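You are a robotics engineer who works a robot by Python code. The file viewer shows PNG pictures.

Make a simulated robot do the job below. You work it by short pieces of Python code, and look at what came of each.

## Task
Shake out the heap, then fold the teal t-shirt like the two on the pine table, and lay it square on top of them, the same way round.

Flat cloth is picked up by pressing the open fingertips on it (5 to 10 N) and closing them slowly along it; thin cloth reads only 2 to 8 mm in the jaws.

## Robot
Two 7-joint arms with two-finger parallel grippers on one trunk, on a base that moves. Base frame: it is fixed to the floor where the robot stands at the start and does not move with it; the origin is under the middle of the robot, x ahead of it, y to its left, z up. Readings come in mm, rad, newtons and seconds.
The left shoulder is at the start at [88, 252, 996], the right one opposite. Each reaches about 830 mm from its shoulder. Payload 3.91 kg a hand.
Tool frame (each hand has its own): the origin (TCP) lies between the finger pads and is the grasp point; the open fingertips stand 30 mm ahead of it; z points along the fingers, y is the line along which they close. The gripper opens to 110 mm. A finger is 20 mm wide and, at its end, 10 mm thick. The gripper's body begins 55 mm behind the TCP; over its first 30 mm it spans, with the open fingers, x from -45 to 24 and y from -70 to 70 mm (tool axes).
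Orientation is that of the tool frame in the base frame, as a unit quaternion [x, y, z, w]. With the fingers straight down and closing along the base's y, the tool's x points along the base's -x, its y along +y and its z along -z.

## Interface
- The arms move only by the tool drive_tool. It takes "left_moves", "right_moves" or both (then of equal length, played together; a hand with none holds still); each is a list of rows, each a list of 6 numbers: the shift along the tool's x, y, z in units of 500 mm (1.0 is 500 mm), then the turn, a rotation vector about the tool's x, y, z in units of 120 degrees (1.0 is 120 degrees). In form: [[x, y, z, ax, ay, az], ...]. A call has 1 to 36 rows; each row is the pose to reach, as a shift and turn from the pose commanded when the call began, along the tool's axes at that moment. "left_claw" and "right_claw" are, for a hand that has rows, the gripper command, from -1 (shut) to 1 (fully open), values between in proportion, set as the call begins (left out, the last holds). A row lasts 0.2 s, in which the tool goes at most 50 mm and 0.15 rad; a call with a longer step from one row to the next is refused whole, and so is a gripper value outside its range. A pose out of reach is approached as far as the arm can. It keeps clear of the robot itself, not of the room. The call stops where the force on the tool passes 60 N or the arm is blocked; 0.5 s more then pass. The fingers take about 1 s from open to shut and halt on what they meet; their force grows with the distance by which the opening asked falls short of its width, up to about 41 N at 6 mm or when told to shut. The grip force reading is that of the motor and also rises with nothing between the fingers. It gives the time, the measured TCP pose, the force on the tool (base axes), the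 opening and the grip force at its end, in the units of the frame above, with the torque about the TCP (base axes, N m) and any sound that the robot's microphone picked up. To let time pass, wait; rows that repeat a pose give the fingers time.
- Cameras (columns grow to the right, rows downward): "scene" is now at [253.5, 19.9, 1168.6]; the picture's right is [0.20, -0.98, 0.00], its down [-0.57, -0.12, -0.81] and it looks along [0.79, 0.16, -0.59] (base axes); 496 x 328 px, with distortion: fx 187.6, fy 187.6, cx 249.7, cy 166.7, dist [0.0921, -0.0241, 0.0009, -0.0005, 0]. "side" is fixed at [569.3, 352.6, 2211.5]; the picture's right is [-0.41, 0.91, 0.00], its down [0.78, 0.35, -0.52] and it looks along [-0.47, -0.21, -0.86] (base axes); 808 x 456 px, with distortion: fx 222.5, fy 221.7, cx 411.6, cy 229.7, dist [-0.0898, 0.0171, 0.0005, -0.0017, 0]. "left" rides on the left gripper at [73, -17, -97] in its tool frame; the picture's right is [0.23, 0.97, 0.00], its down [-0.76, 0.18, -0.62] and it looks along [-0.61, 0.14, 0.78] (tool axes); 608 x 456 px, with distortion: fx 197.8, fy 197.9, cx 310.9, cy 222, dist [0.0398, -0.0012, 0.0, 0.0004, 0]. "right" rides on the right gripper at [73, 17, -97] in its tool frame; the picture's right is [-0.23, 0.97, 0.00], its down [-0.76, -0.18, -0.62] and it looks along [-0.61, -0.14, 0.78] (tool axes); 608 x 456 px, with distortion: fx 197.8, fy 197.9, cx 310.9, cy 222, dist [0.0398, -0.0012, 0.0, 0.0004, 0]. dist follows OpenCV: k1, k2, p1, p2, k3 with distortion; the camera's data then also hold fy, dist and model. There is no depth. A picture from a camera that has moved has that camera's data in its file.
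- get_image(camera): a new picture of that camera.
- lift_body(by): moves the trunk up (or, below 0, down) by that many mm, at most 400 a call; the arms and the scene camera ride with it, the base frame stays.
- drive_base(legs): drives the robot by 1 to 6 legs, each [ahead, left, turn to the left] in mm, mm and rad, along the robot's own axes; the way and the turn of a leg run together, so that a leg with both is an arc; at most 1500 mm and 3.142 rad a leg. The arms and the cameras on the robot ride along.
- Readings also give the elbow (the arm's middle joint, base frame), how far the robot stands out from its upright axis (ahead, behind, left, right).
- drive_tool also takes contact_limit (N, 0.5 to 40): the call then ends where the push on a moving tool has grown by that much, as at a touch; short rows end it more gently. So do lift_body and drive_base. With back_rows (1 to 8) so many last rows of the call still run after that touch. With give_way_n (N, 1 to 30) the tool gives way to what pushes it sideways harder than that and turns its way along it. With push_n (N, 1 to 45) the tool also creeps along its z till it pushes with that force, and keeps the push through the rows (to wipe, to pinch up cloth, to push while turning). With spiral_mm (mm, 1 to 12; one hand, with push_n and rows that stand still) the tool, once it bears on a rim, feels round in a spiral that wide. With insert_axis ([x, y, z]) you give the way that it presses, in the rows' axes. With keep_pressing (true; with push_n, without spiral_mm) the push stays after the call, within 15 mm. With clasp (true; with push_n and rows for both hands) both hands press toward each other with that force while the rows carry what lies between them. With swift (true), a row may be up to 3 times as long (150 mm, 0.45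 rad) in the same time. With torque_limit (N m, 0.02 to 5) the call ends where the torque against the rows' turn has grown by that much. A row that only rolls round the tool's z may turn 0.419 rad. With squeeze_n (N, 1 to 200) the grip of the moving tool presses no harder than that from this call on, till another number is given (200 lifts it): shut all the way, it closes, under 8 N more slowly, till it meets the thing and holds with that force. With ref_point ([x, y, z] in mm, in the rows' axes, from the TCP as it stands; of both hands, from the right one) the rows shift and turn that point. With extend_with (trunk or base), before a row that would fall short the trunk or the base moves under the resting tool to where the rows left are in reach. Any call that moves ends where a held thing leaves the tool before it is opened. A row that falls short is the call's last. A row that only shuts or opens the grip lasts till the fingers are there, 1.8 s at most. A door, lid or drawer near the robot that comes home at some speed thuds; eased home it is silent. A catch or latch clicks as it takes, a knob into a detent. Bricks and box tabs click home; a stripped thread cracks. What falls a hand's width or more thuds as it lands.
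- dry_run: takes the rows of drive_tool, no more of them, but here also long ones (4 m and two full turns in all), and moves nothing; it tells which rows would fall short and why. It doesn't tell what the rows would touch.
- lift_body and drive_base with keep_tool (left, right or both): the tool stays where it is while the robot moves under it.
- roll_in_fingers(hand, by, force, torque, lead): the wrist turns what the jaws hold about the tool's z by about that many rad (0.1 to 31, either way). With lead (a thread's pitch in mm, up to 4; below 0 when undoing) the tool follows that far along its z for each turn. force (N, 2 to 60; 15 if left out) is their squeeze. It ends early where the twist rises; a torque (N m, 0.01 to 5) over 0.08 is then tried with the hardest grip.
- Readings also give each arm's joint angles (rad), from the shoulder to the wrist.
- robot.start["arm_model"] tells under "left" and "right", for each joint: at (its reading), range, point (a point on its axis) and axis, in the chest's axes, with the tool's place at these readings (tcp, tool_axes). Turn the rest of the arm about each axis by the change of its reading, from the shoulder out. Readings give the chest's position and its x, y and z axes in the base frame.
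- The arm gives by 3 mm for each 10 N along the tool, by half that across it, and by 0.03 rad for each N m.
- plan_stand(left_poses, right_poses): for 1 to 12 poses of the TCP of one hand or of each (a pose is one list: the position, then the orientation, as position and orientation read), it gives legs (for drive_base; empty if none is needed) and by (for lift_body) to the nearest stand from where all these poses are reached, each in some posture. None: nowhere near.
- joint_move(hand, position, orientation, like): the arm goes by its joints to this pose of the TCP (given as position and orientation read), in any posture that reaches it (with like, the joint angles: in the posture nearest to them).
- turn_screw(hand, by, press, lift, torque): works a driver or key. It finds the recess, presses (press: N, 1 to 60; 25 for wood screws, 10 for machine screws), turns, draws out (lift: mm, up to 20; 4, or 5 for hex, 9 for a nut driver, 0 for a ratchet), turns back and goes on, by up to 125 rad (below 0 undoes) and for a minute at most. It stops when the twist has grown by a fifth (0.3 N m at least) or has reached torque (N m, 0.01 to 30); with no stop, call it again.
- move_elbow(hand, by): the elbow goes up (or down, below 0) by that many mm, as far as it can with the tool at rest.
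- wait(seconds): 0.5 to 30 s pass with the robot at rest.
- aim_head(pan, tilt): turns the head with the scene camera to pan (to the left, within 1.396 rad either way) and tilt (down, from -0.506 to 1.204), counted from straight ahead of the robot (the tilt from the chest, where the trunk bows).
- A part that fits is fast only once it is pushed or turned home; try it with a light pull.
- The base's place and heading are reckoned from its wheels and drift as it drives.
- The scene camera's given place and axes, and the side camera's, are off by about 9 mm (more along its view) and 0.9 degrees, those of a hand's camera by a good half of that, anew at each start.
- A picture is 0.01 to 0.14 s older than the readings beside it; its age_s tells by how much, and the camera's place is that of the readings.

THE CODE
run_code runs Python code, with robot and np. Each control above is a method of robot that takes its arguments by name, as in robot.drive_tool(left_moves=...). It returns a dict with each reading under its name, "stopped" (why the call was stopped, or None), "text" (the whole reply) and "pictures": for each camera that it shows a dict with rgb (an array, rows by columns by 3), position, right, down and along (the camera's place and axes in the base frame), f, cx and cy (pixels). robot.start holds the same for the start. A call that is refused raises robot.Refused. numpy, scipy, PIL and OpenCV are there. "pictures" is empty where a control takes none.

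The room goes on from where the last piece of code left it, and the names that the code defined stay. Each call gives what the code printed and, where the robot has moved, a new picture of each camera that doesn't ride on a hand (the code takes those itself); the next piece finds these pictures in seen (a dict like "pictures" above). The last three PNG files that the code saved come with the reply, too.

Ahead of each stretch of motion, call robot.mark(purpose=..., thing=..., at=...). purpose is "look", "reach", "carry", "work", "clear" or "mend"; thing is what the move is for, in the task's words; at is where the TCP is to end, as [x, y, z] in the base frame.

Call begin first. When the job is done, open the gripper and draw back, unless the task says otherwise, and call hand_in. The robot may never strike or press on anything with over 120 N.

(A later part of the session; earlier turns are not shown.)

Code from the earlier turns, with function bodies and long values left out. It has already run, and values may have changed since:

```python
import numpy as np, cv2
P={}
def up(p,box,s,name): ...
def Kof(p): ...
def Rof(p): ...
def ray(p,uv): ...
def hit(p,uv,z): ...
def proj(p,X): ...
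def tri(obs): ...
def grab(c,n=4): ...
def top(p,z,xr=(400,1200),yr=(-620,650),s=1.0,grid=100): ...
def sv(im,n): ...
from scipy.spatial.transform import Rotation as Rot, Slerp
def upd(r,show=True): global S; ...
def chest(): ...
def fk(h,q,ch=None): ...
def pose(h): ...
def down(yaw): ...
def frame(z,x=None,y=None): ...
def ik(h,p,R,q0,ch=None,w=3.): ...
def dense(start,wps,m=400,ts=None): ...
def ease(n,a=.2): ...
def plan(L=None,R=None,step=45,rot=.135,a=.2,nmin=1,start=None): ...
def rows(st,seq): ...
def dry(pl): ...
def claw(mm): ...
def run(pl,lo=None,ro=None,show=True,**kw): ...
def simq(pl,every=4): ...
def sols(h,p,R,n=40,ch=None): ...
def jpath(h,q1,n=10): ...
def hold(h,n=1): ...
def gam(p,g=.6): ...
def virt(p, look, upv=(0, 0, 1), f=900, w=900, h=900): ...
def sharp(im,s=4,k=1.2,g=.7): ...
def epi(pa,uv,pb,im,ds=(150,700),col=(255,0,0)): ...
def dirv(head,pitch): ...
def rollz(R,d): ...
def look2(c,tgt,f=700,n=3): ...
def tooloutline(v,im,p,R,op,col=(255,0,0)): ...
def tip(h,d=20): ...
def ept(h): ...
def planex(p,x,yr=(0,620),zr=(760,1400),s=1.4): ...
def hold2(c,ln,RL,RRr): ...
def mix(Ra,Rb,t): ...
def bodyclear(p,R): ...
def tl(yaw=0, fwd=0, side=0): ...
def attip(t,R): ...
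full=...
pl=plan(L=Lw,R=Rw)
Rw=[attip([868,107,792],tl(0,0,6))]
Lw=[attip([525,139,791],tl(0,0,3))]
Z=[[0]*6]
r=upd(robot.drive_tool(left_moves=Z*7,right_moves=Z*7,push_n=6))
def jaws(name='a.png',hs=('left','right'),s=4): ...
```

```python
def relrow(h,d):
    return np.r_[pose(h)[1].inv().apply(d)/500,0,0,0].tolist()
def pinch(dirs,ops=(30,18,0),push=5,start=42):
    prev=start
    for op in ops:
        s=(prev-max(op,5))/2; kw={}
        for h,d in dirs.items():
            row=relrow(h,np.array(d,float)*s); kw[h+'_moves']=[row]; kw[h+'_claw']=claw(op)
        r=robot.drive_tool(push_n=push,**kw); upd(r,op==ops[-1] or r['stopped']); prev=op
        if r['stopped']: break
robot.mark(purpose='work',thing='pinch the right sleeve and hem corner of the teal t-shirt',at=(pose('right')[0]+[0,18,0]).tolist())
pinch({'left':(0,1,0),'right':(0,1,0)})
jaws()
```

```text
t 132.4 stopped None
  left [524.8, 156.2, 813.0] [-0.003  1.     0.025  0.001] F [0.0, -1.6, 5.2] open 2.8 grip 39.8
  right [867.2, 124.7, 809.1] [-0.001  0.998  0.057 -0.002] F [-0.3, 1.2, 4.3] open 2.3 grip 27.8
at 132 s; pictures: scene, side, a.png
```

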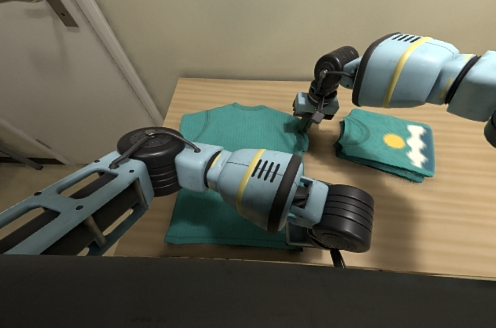

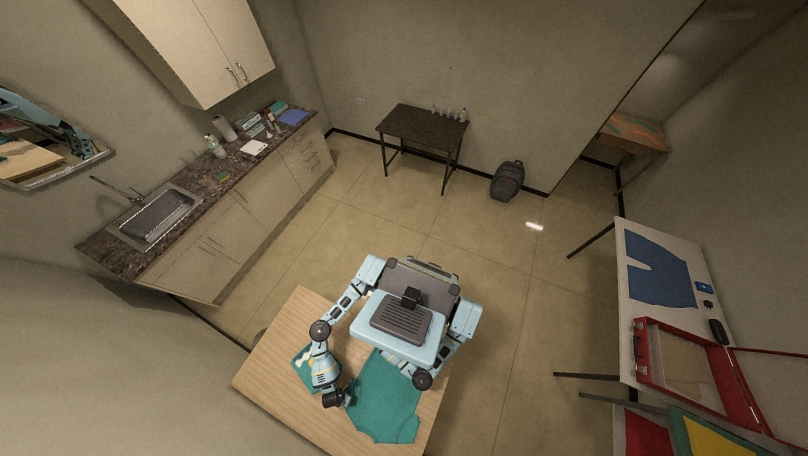

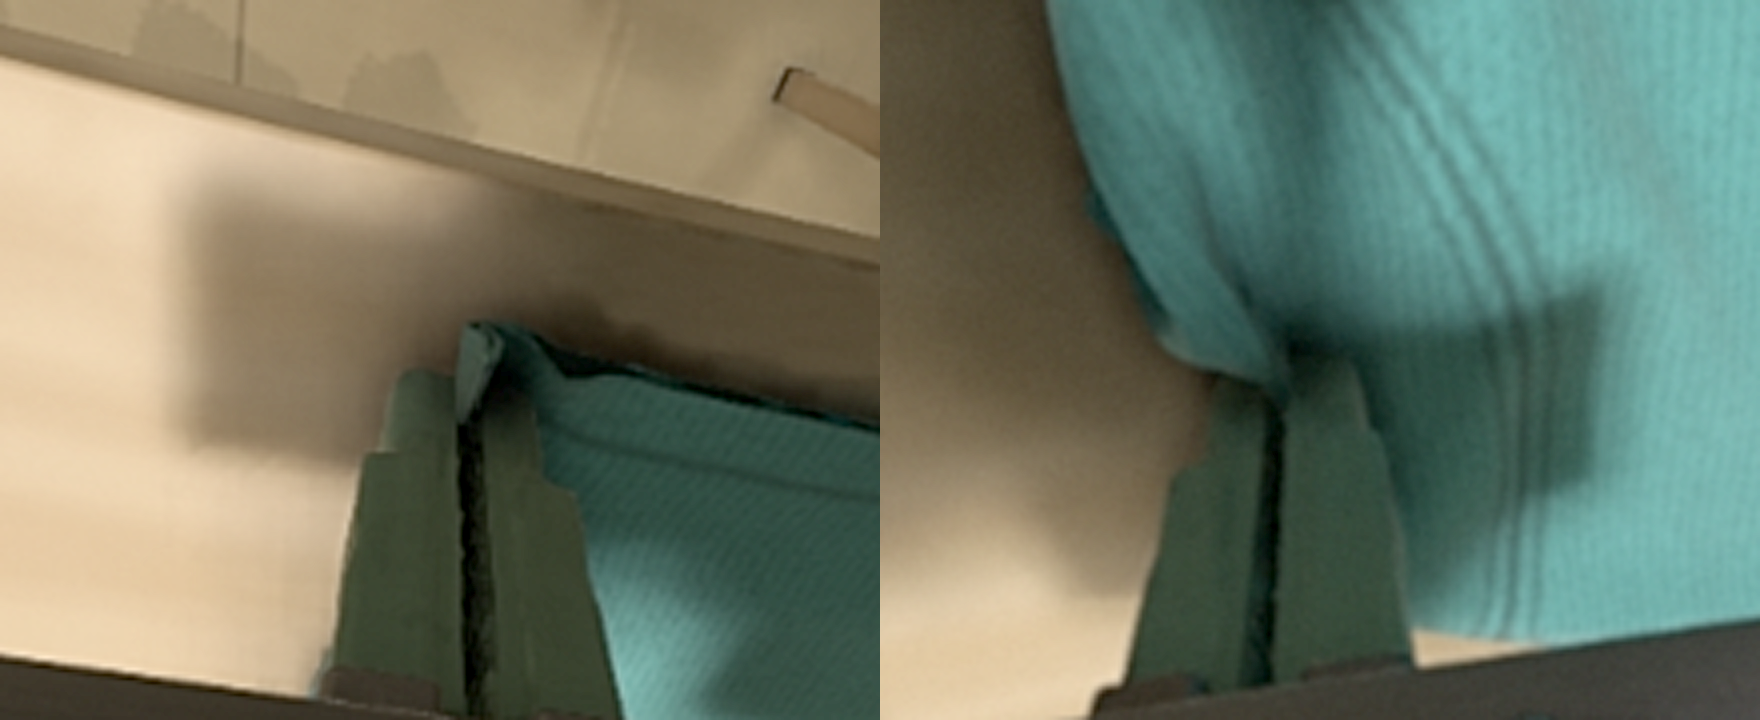

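```python
ZT=780
def arc(x,y0,yc,angs,tiltf,fwdf,hk=.9,zend=8,xf=None):
    r=abs(y0-yc); sg=np.sign(y0-yc); out=[]
    for a in angs:
        t=a/180; y=yc+sg*r*np.cos(np.radians(a)); z=ZT+2+hk*r*np.sin(np.radians(a))+zend*t
        out.append(attip([x+(xf(t) if xf else 0),y,z],tl(0,fwdf(t),tiltf(t))))
    return out
LA=lambda an: arc(525,158,211,an,lambda t:3-38*t,lambda t:0,zend=10)
RA_=lambda an: arc(868,128,211,an,lambda t:6-30*t,lambda t:20*t,zend=14)
dry(plan(L=LA(range(20,181,20)),R=RA_(range(20,181,20))))
pl=plan(L=LA([20,45,70,95]),R=RA_([20,45,70,95]),step=18,a=.3)
robot.mark(purpose='work',thing='fold the right side of the teal t-shirt in',at=RA_([180])[0][0].tolist())
run(pl)
P['left']=grab('left',2); P['right']=grab('right',3); P['side']=grab('side',2)
sv(cv2.resize(np.hstack([gam(P['left'],.8)['rgb'][:300,100:550],gam(P['right'],.8)['rgb'][:300,100:550]]),None,fx=2,fy=2,interpolation=cv2.INTER_CUBIC),'a.png')
up(P['side'],(300,330,440,456),7,'b.png')
```

```text
dry: 8 right hand would fall short: row 8 (row 8: the arm would meet the robot's body; short by 7.0 mm and 0.017 rad; the last pose is in reach with the trunk moved by -150.0 mm; with extend_with the robot looks for a place from which the rows are in reach)
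t 135.3 stopped None
  left [525.3, 225.7, 861.1] [ 0.001  0.989 -0.146  0.001] F [0.2, 0.2, 0.0] open 2.6 grip 39.7
  right [863.3, 223.0, 889.9] [ 0.01   0.992 -0.09   0.093] F [-0.1, 1.1, -0.5] open 2.3 grip 27.4
at 135 s; pictures: scene, side, a.png, b.png
```

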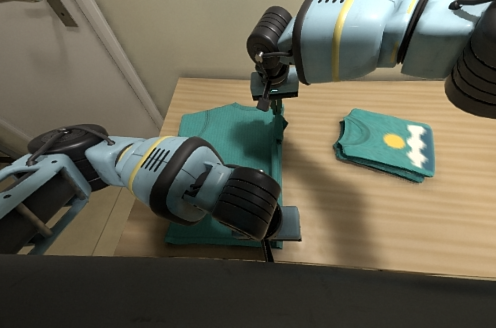

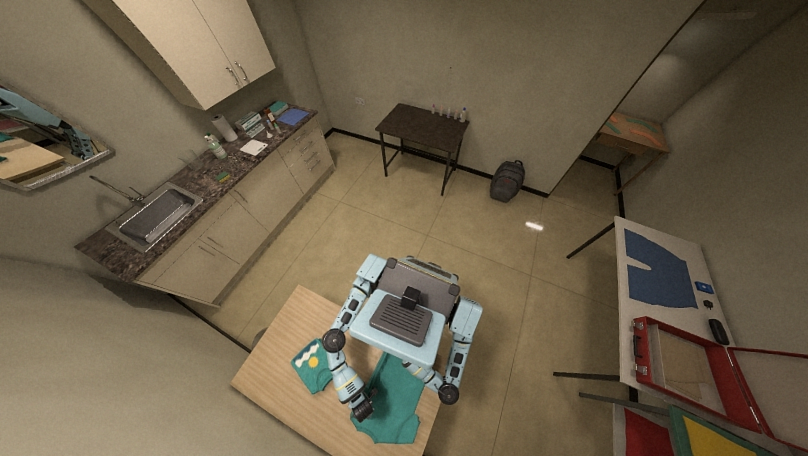

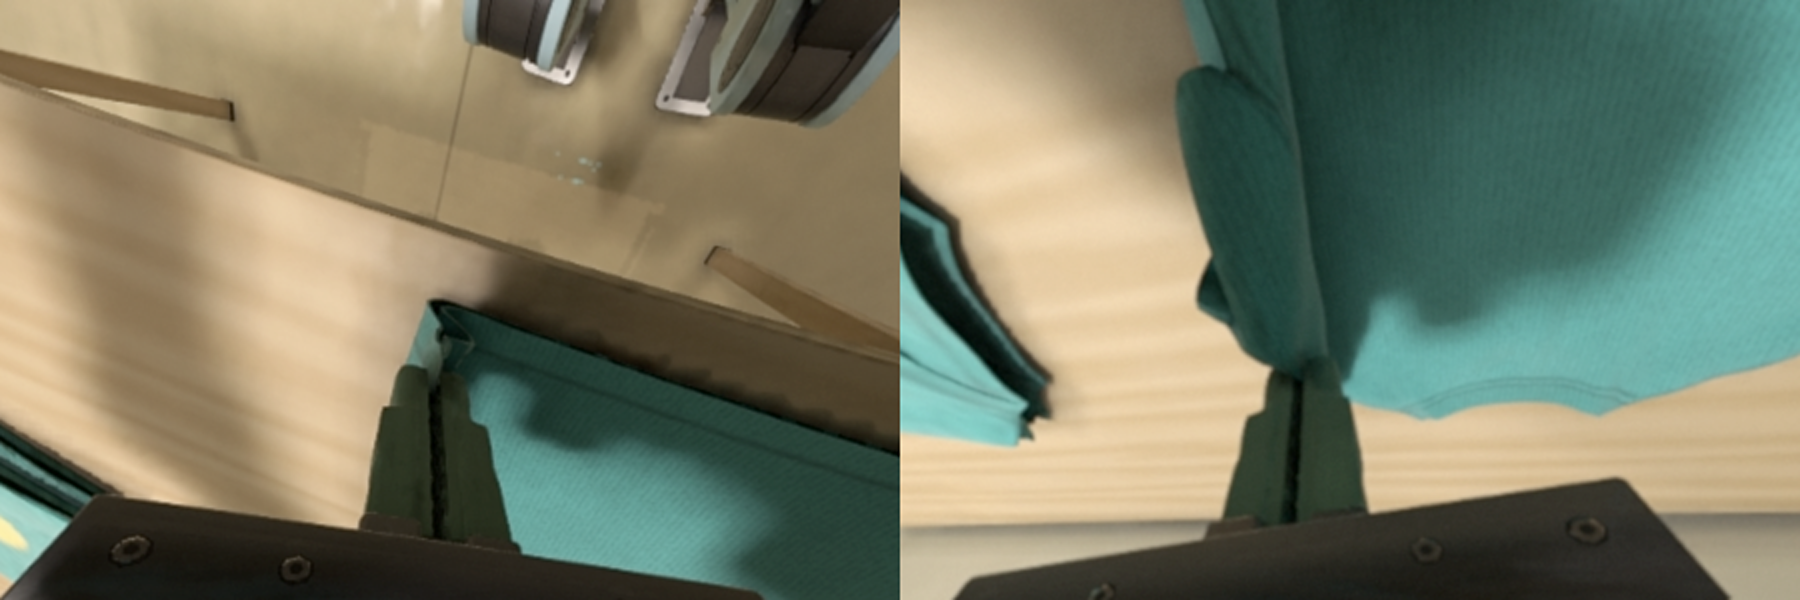

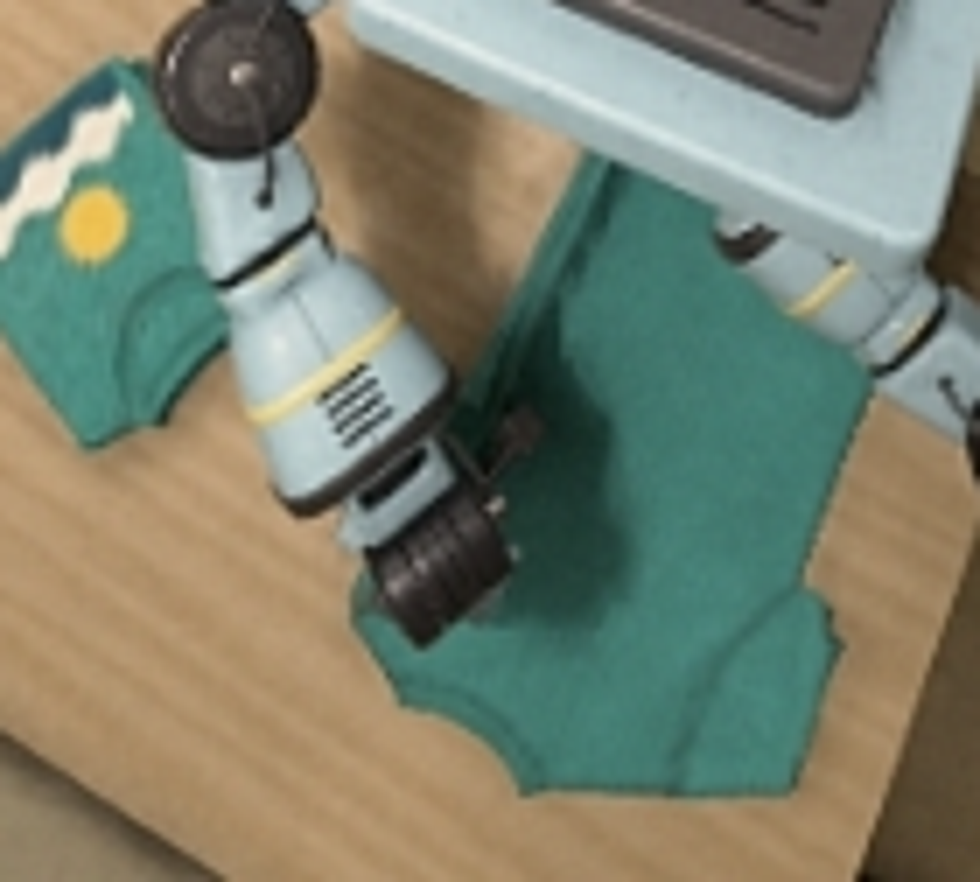

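```python
RA_=lambda an: arc(868,128,211,an,lambda t:6-24*t,lambda t:18*t,zend=12)
LA=lambda an: arc(525,158,211,an,lambda t:3-38*t,lambda t:0,zend=11)
pl=plan(L=LA([120,140,160,180]),R=RA_([120,140,160,180]),step=18,a=.3); r=dry(pl); print(bodyclear(*pl['left'][-1]),bodyclear(*pl['right'][-1]))
def hands(name='a.png',box=(0,300,100,550),s=2):
    P['left']=grab('left',2); P['right']=grab('right',3)
    sv(cv2.resize(np.hstack([gam(P[h],.8)['rgb'][box[0]:box[1],box[2]:box[3]] for h in('left','right')]),None,fx=s,fy=s,interpolation=cv2.INTER_CUBIC),name)
if 'every row' in r['text']:
    run(pl); hands()
    sv(np.hstack([sharp(top(P['right'],788,(700,1000),(150,450),s=2.6,grid=20),5,.7,.8),sharp(top(P['left'],788,(460,760),(150,450),s=2.6,grid=20),3,.5,.8)]),'b.png')
```

```text
dry: 10 every row is in reach
(822.0, 787.0) (843.0, 788.0)
t 137.9 stopped None
  left [525.4, 280.6, 816.9] [ 0.     0.953 -0.302 -0.002] F [0.4, 0.2, -0.1] open 2.5 grip 38.6
  right [859.1, 304.2, 822.3] [ 0.024  0.976 -0.152  0.155] F [0.1, 1.3, -0.8] open 2.3 grip 27.4
at 138 s; pictures: scene, side, a.png, b.png
```

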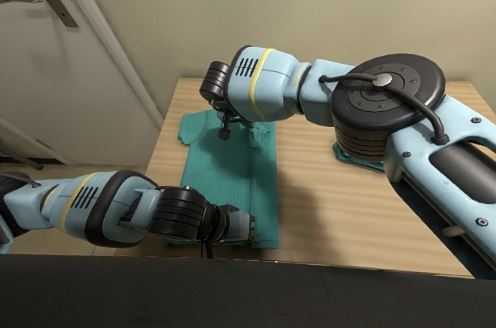

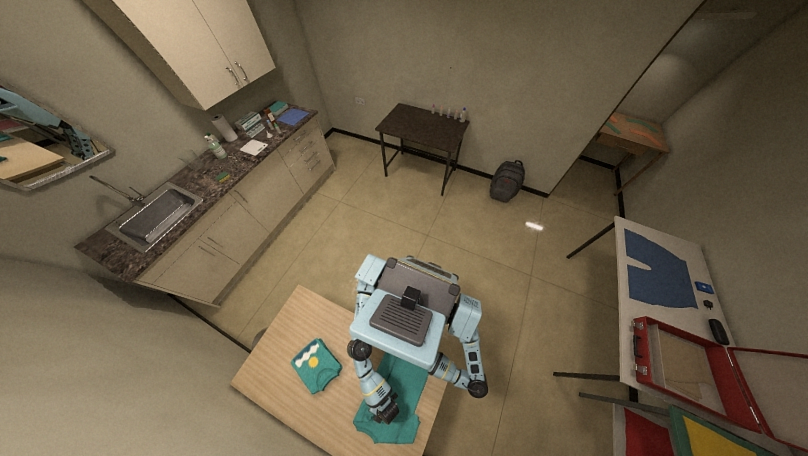

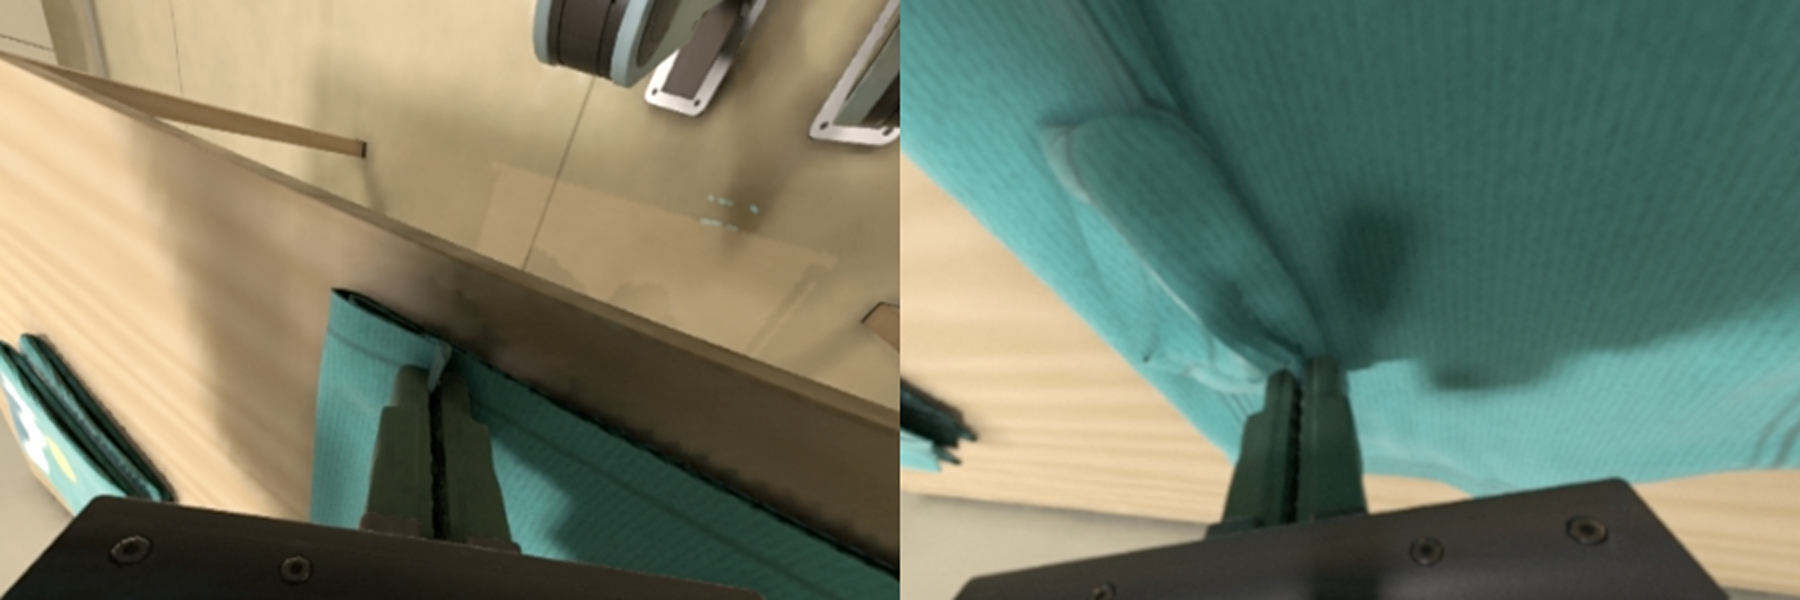

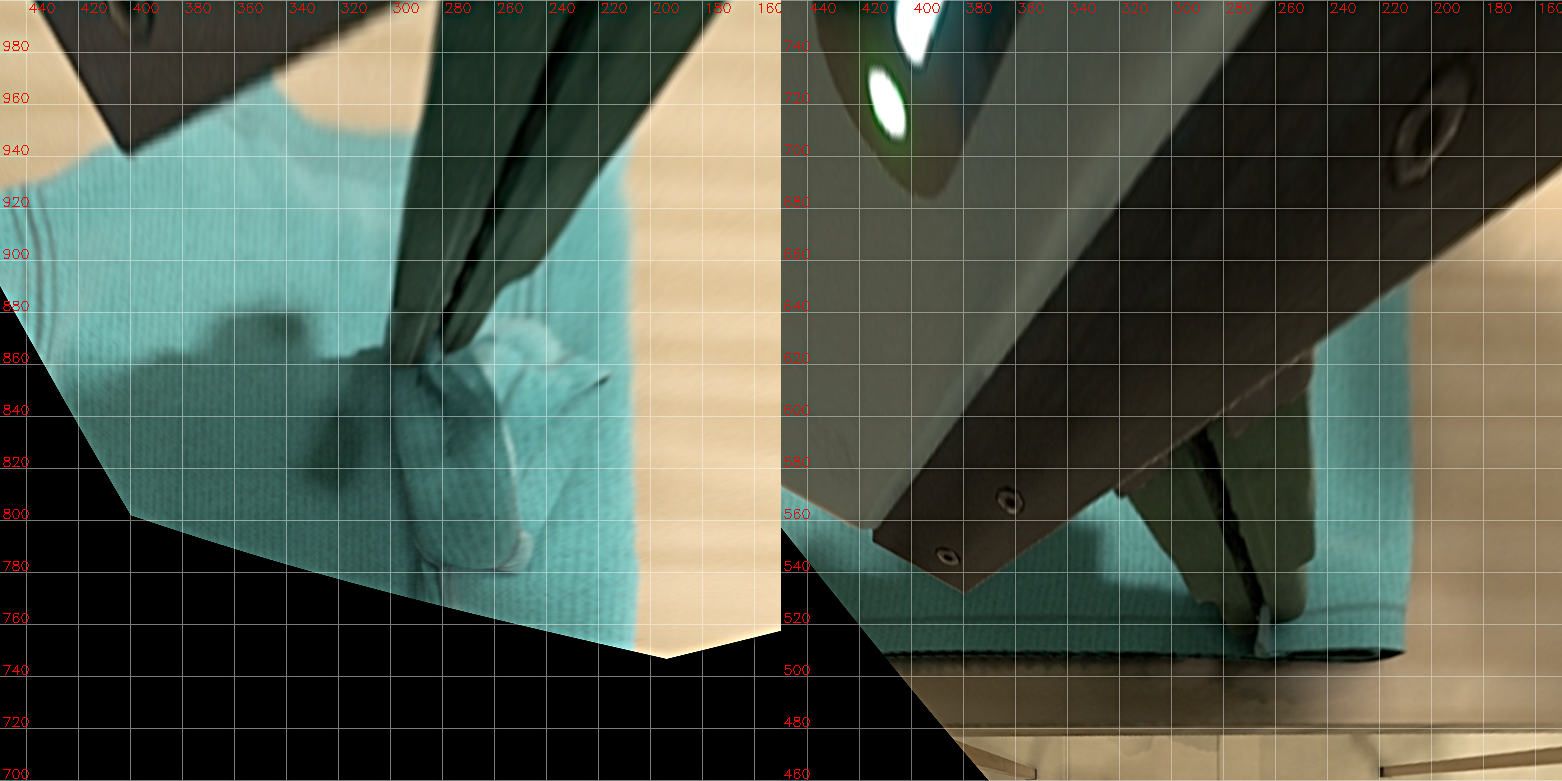

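```python
pL,RLc=pose('left'); pR,RRc=pose('right')
Lw=[(pL+[0,6,3],RLc),(pL+[0,35,18],RLc),attip([590,420,880],tl(0,0,-15))]
Rw=[(pR+[0,2,3],RRc),(pR+[-4,8,25],RRc),attip([850,250,890],tl(0,10,-3))]
pl=plan(L=Lw,R=Rw,step=28,a=.4); r=dry(pl)
pl={h:[s[0]]+s for h,s in pl.items()}
if 'every row' in r['text']:
    robot.mark(purpose='clear',thing='right side of the teal t-shirt',at=Rw[-1][0].tolist())
    run(pl,lo=20,ro=20); hands()
    P['scene']=grab('scene',3)
    sv(np.hstack([sharp(top(P['right'],790,(700,1000),(150,450),s=2.6,grid=20),5,.9,.8),sharp(top(P['scene'],785,(460,1020),(100,600),s=780/560,grid=50),3,.5,.8)[:780]]),'b.png')
```

```text
dry: 12 left hand would fall short: row 5, 6, 7 (row 5: joint 4 at its end (1 is at the shoulder); short by 8.0 mm and 0.017 rad; another posture of the arm reaches the last pose; with extend_with the robot looks for a place from which the rows are in reach)
at 138 s; pictures: scene, side
```

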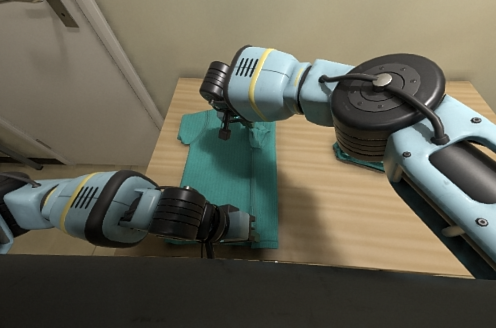

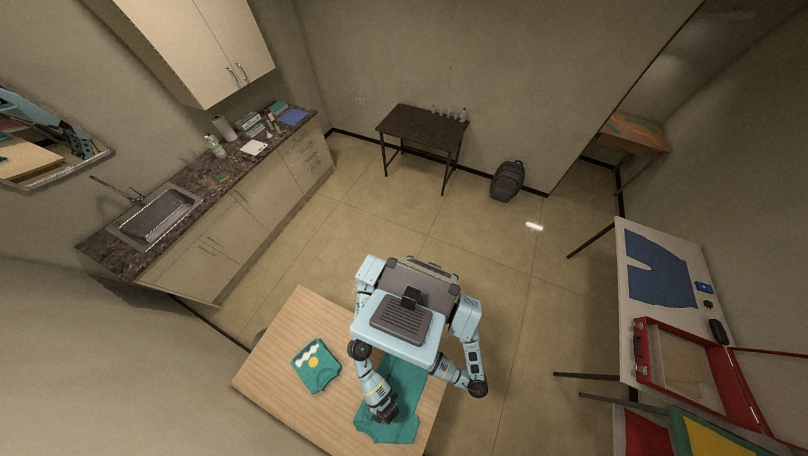

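```python
Lw=[(pL+[0,6,3],RLc),(pL+[4,30,15],RLc),attip([600,340,850],tl(0,-3,-22)),attip([850,520,870],tl(0,3,-8))]
Rw=[(pR+[0,2,3],RRc),(pR+[-4,8,25],RRc),attip([860,280,860],tl(0,14,-10)),attip([845,245,880],tl(0,10,-3))]
pl=plan(L=Lw,R=Rw,step=38,a=.4); r=dry(pl)
pl={h:[s[0]]+s for h,s in pl.items()}
if 'every row' in r['text']:
    robot.mark(purpose='clear',thing='right side of the teal t-shirt',at=Rw[-1][0].tolist())
    run(pl,lo=20,ro=20); hands()
    P['scene']=grab('scene',3)
    sv(np.hstack([sharp(top(P['right'],790,(700,1000),(150,450),s=2.6,grid=20),5,.9,.8),sharp(top(P['scene'],785,(460,1020),(100,600),s=780/560,grid=50),3,.5,.8)[:780]]),'b.png')
```

```text
dry: 19 every row is in reach
t 142.4 stopped None
  left [848.2, 523.6, 899.9] [ 0.002  0.997 -0.072  0.024] F [0.1, -0.2, 0.2] open 20.5 grip 0.1
  right [839.6, 246.0, 909.4] [ 0.004  0.996 -0.028  0.086] F [-0.2, 0.9, -0.4] open 20.4 grip 0.0
Traceback (most recent call last):
  File "code61", line 10, in <module>
    sv(np.hstack([sharp(top(P['right'],790,(700,1000),(150,450),s=2.6,grid=20),5,.9,.8),sharp(top(P['scene'],785,(460,1020),(100,600),s=780/560,grid=50),3,.5,.8)[:780]]),'b.png')
       ~~~~~~~~~^^^^^^^^^^^^^^^^^^^^^^^^^^^^^^^^^^^^^^^^^^^^^^^^^^^^^^^^^^^^^^^^^^^^^^^^^^^^^^^^^^^^^^^^^^^^^^^^^^^^^^^^^^^^^^^^^^^^^^^^^^^^^^^^^^^^^^^^^^^^^^^^^^^^^^^^^
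ValueError: all the input array dimensions except for the concatenation axis must match exactly, but along dimension 0, the array at index 0 has size 781 and the array at index 1 has size 780
at 142 s; pictures: scene, side, a.png
```

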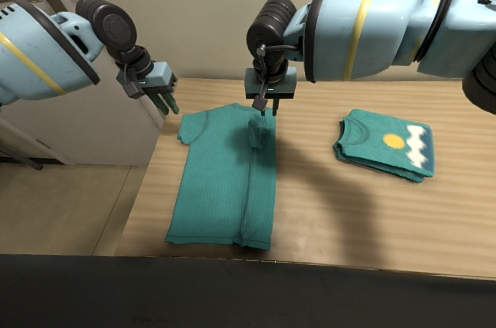

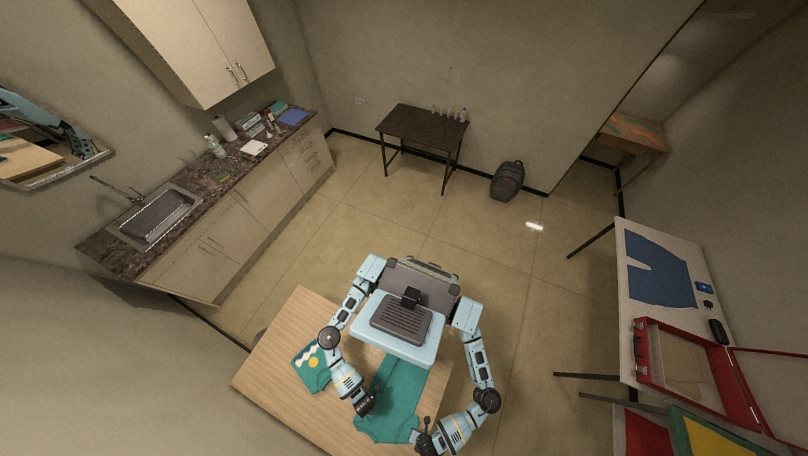

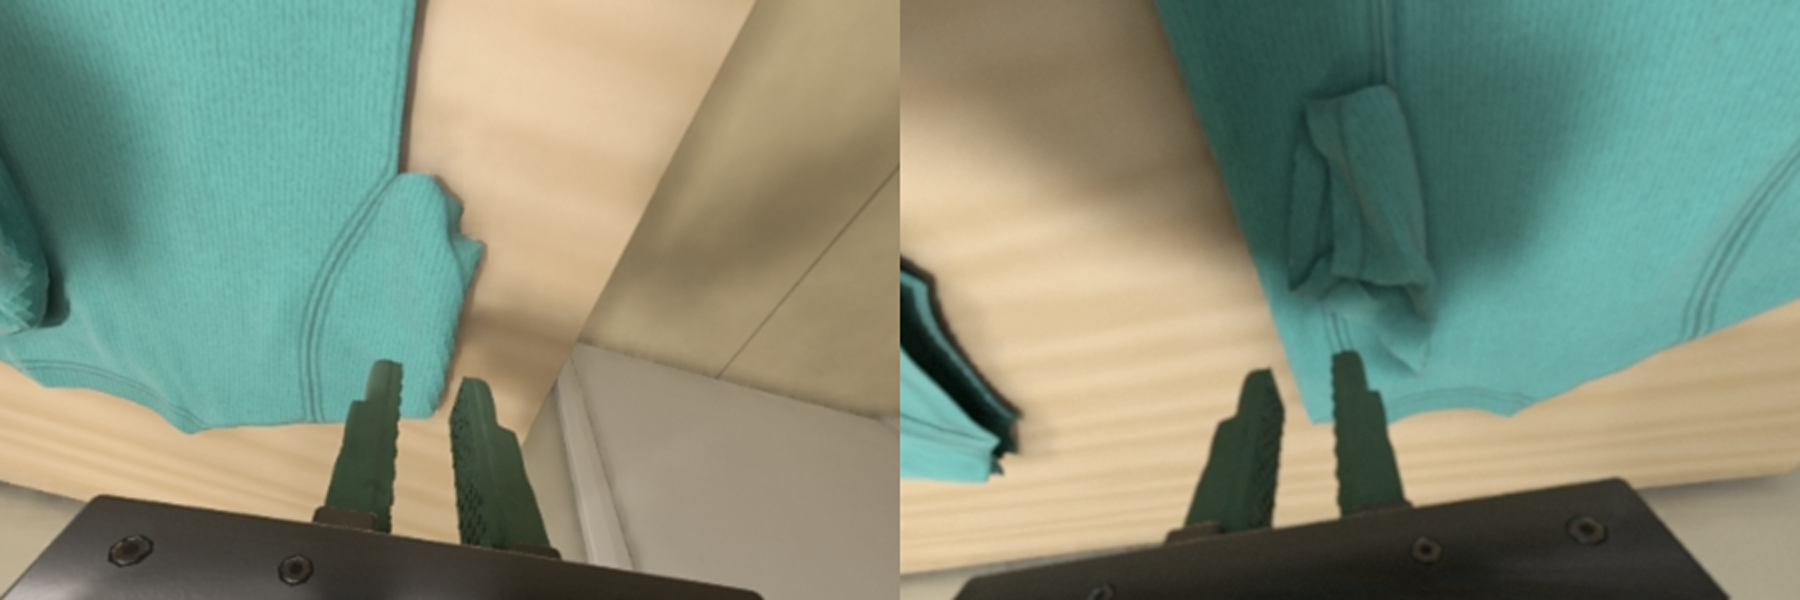

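```python
def hs(*ims):
    H=max(i.shape[0] for i in ims); return np.hstack([np.pad(i,((0,H-i.shape[0]),(0,0),(0,0))) for i in ims])
P['right']=grab('right',8); P['left']=grab('left',3)
sv(hs(sharp(top(P['right'],792,(740,1000),(170,370),s=3.6,grid=20),7,1.2,.8),sharp(top(P['left'],786,(740,1000),(400,600),s=3.6,grid=20),4,.6,.9)),'b.png')
sv(sharp(top(P['scene'],785,(460,1020),(100,600),s=1.8,grid=50),4,.8,.8),'a.png')
Vl=virt(P['left'],[850,270,795],f=1500,w=1000,h=500); sv(sharp(Vl['rgb'],6,.8),'c.png')
```

```text
at 142 s; pictures: b.png, a.png, c.png
```

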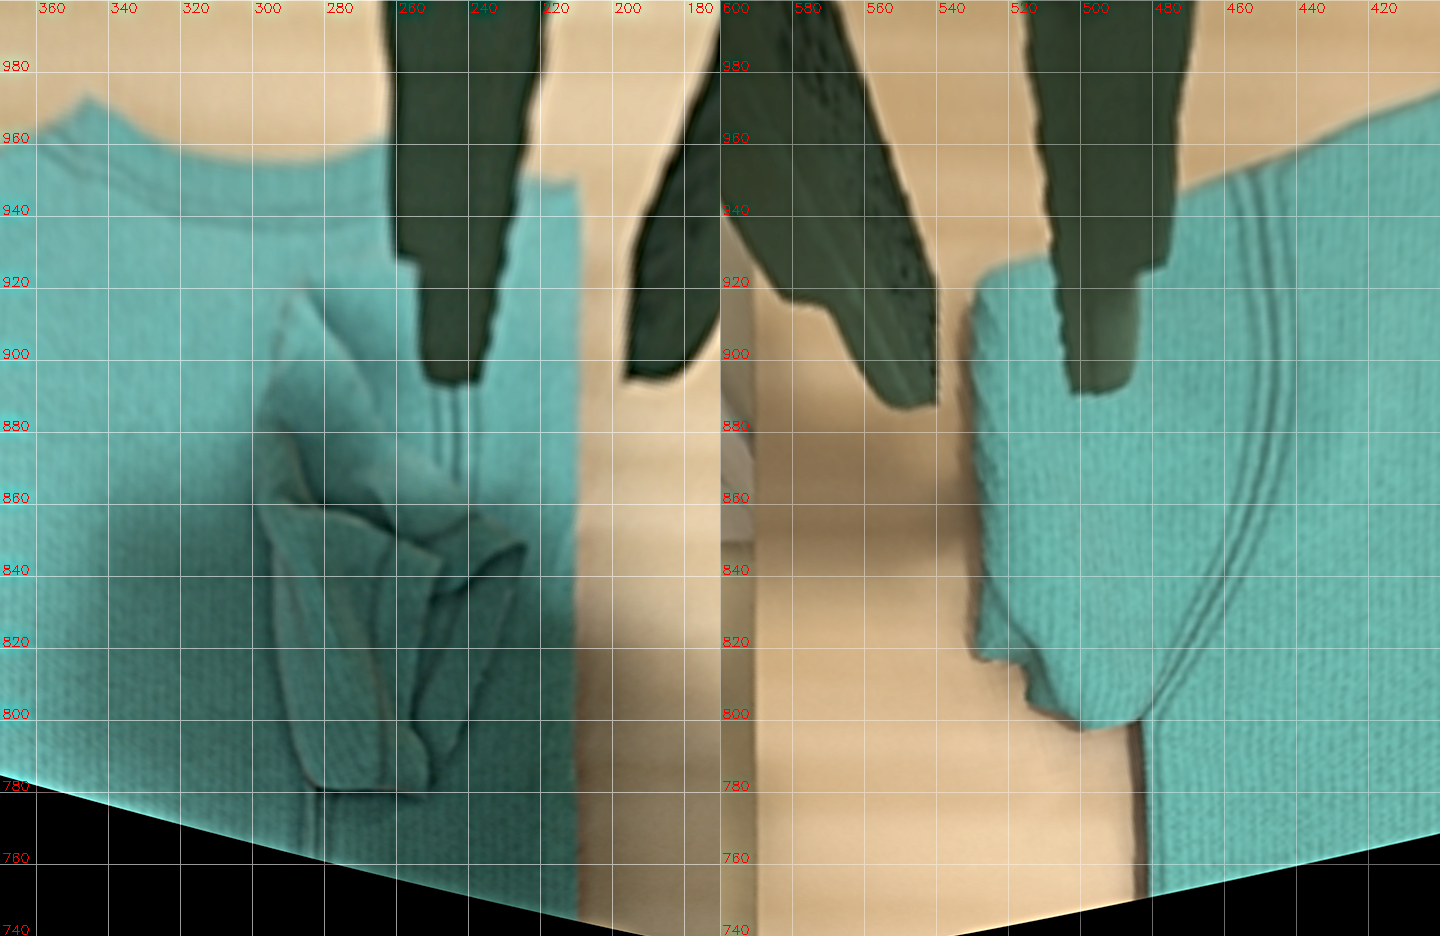

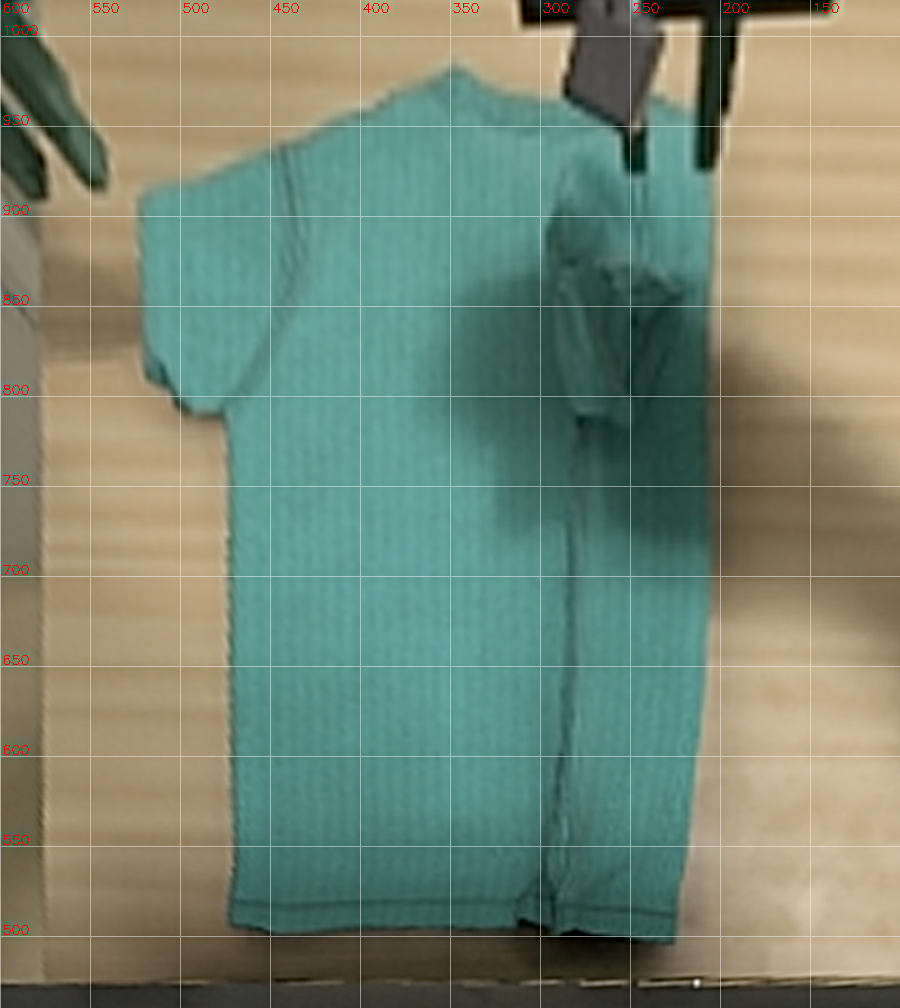

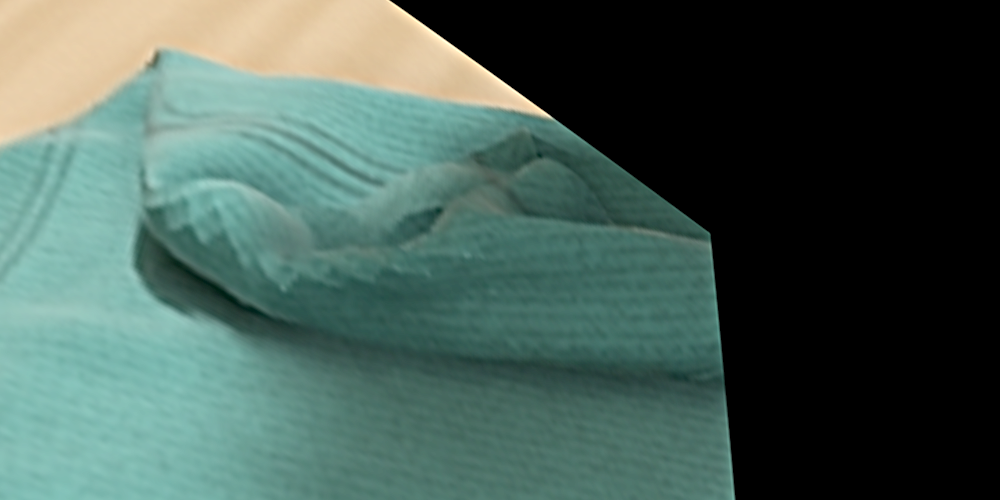

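```python
def px(p,X): return proj(p,X)[0]
def t2(c_uv,topxy,z=792,p=None):
    return tri([(Vl,c_uv),(p or P['right'],px(p or P['right'],[topxy[0],topxy[1],z]))])
print('cuff tip',t2((527,130),(848,224)))
print('top-layer cuff corner',t2((510,185),(843,249)))
print('peak',t2((210,182),(915,285)), t2((285,280),(882,296)))
print('shoulder corner',t2((160,50),(950,210)))
im=sharp(Vl['rgb'],6,.8).copy()
for xy,col in(((848,224),(255,0,0)),((843,249),(0,0,255)),((800,255),(255,255,0)),((860,292),(255,0,255))):
    u=px(P['right'],[xy[0],xy[1],792])
    for z in range(780,825,5):
        q=px(Vl,hit(P['right'],[u],z)[0]); cv2.circle(im,(int(q[0]),int(q[1])),3 if z%20==0 else 1,col,-1)
sv(im,'a.png')
```

```text
cuff tip (array([852.9, 223.7, 794. ]), [5.3, 5.3])
top-layer cuff corner (array([848.6, 248.8, 794.8]), [6.3, 6.3])
peak (array([908.4, 283.9, 806.7]), [4.2, 4.2]) (array([886. , 295.9, 794.1]), [4.5, 4.5])
shoulder corner (array([962.7, 207.3, 787.1]), [5.6, 5.6])
at 142 s; pictures: a.png
```

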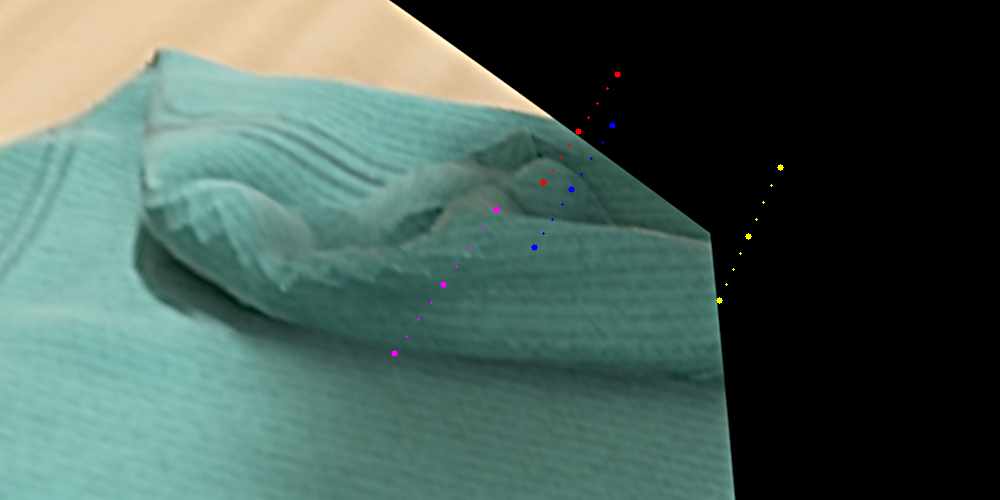

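```python
Lw=[attip([850,420,870],tl(-40,3,-6)),attip([850,240,835],tl(-90,0,0))]
Rw=[attip([660,250,860],tl(0,3,0)),attip([532,262,822],tl(0,0,0))]
pl=plan(L=Lw,R=Rw); r=dry(pl)
if 'every row' in r['text']:
    robot.mark(purpose='mend',thing='right sleeve and crease of the teal t-shirt',at=Lw[-1][0].tolist())
    run(pl,lo=56,ro=0); hands()
    sv(hs(sharp(top(P['left'],794,(740,1000),(170,370),s=3.6,grid=20),5,.8,.8),sharp(top(P['right'],784,(460,720),(170,370),s=3.6,grid=20),6,.9,.7)),'b.png')
```

```text
dry: 15 every row is in reach
t 145.8 stopped None
  left [850.4, 240.0, 864.4] [ 0.708  0.706  0.003 -0.001] F [-0.1, 0.1, 0.0] open 56.5 grip 0.0
  right [532.2, 261.4, 851.2] [0.    1.    0.001 0.   ] F [-0.2, 0.6, 0.1] open 0.0 grip 29.8
at 146 s; pictures: scene, side, a.png, b.png
```

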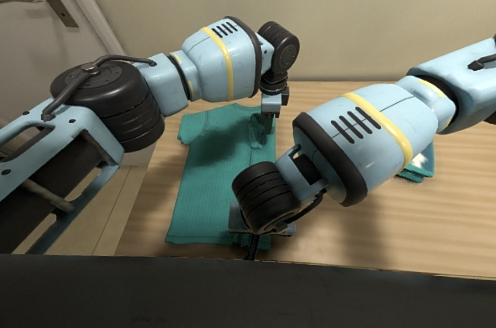

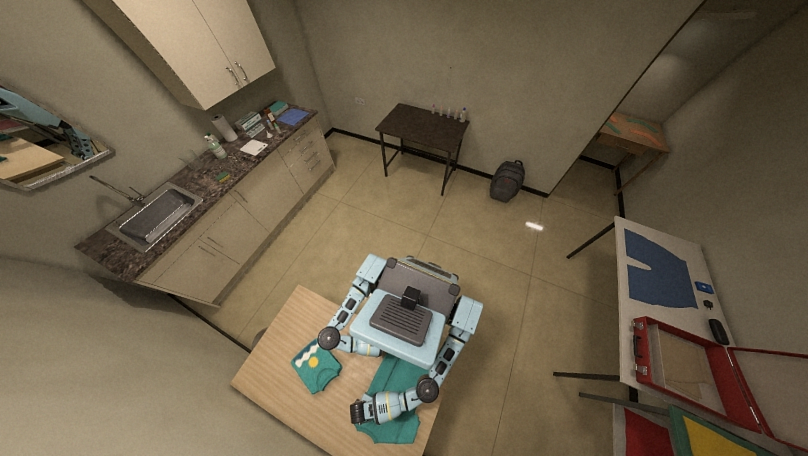

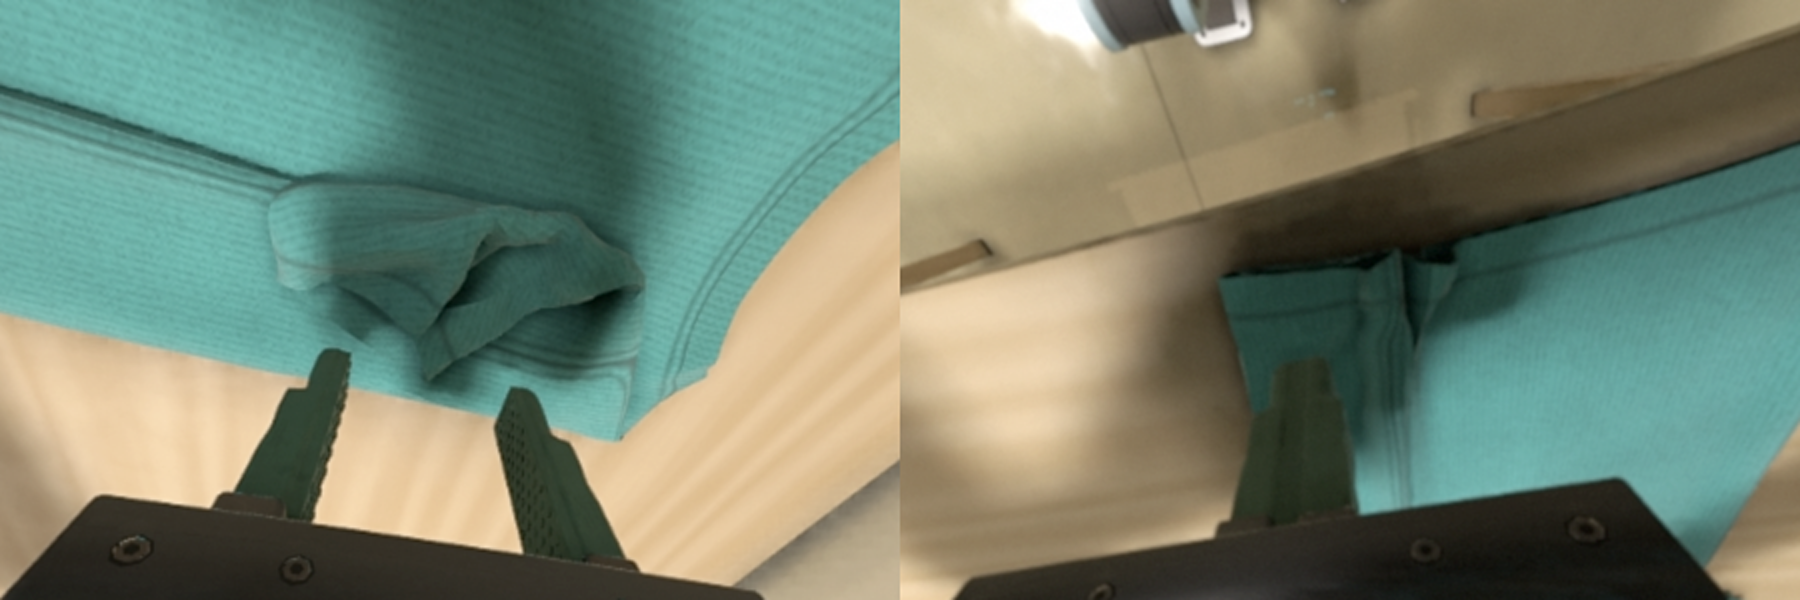

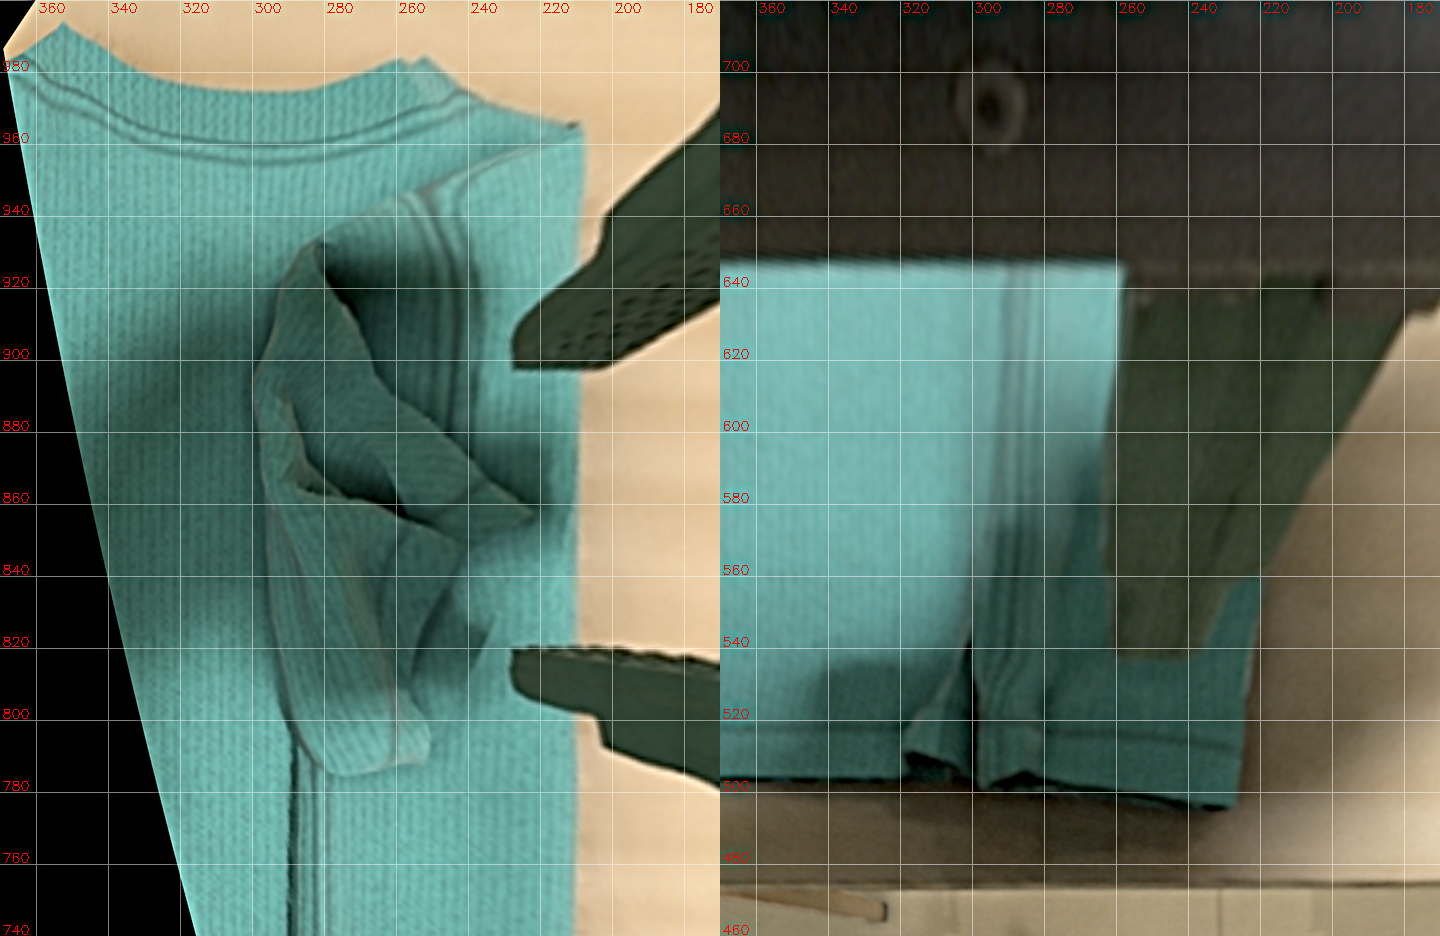

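```python
pl=plan(L=[attip([853,243,789],tl(-90,0,0))],R=[attip([528,256,792],tl(0,0,0))],step=15,a=.4); run(pl,show=False)
r=upd(robot.drive_tool(right_moves=[[0]*6]*6,push_n=2.5))
print(tip('right',30))
r=upd(robot.drive_tool(right_moves=[relrow('right',[0,-d,0]) for d in(4,9,14,19)],push_n=2.5),False)
pR,RRc=pose('right')
r=upd(robot.drive_tool(right_moves=[relrow('right',[0,0,d]) for d in(8,25,45)],left_moves=[[0]*6]*3,left_claw=-1))
hands()
sv(hs(sharp(top(P['left'],794,(740,1000),(170,370),s=3.6,grid=20),5,.8,.8),sharp(top(P['right'],784,(460,720),(170,370),s=3.6,grid=20),6,.9,.7)),'b.png')
```

```text
t 149.4 stopped None
  left [853.3, 243.7, 819.4] [ 0.708  0.707 -0.001  0.003] F [0.1, -0.4, 0.8] open 55.5 grip 0.0
  right [528.1, 256.2, 817.9] [0.    1.    0.001 0.   ] F [-0.3, 0.5, 0.2] open 0.0 grip 29.4
[528.1        256.25999994 787.90006   ]
t 151.7 stopped None
  left [853.6, 244.0, 819.0] [ 0.708  0.706 -0.002  0.002] F [-0.5, -0.2, 1.0] open 10.4 grip 0.5
  right [528.0, 236.9, 859.4] [0.    1.    0.001 0.   ] F [-0.4, 0.5, -0.3] open 0.0 grip 29.3
at 152 s; pictures: scene, side, a.png, b.png
```

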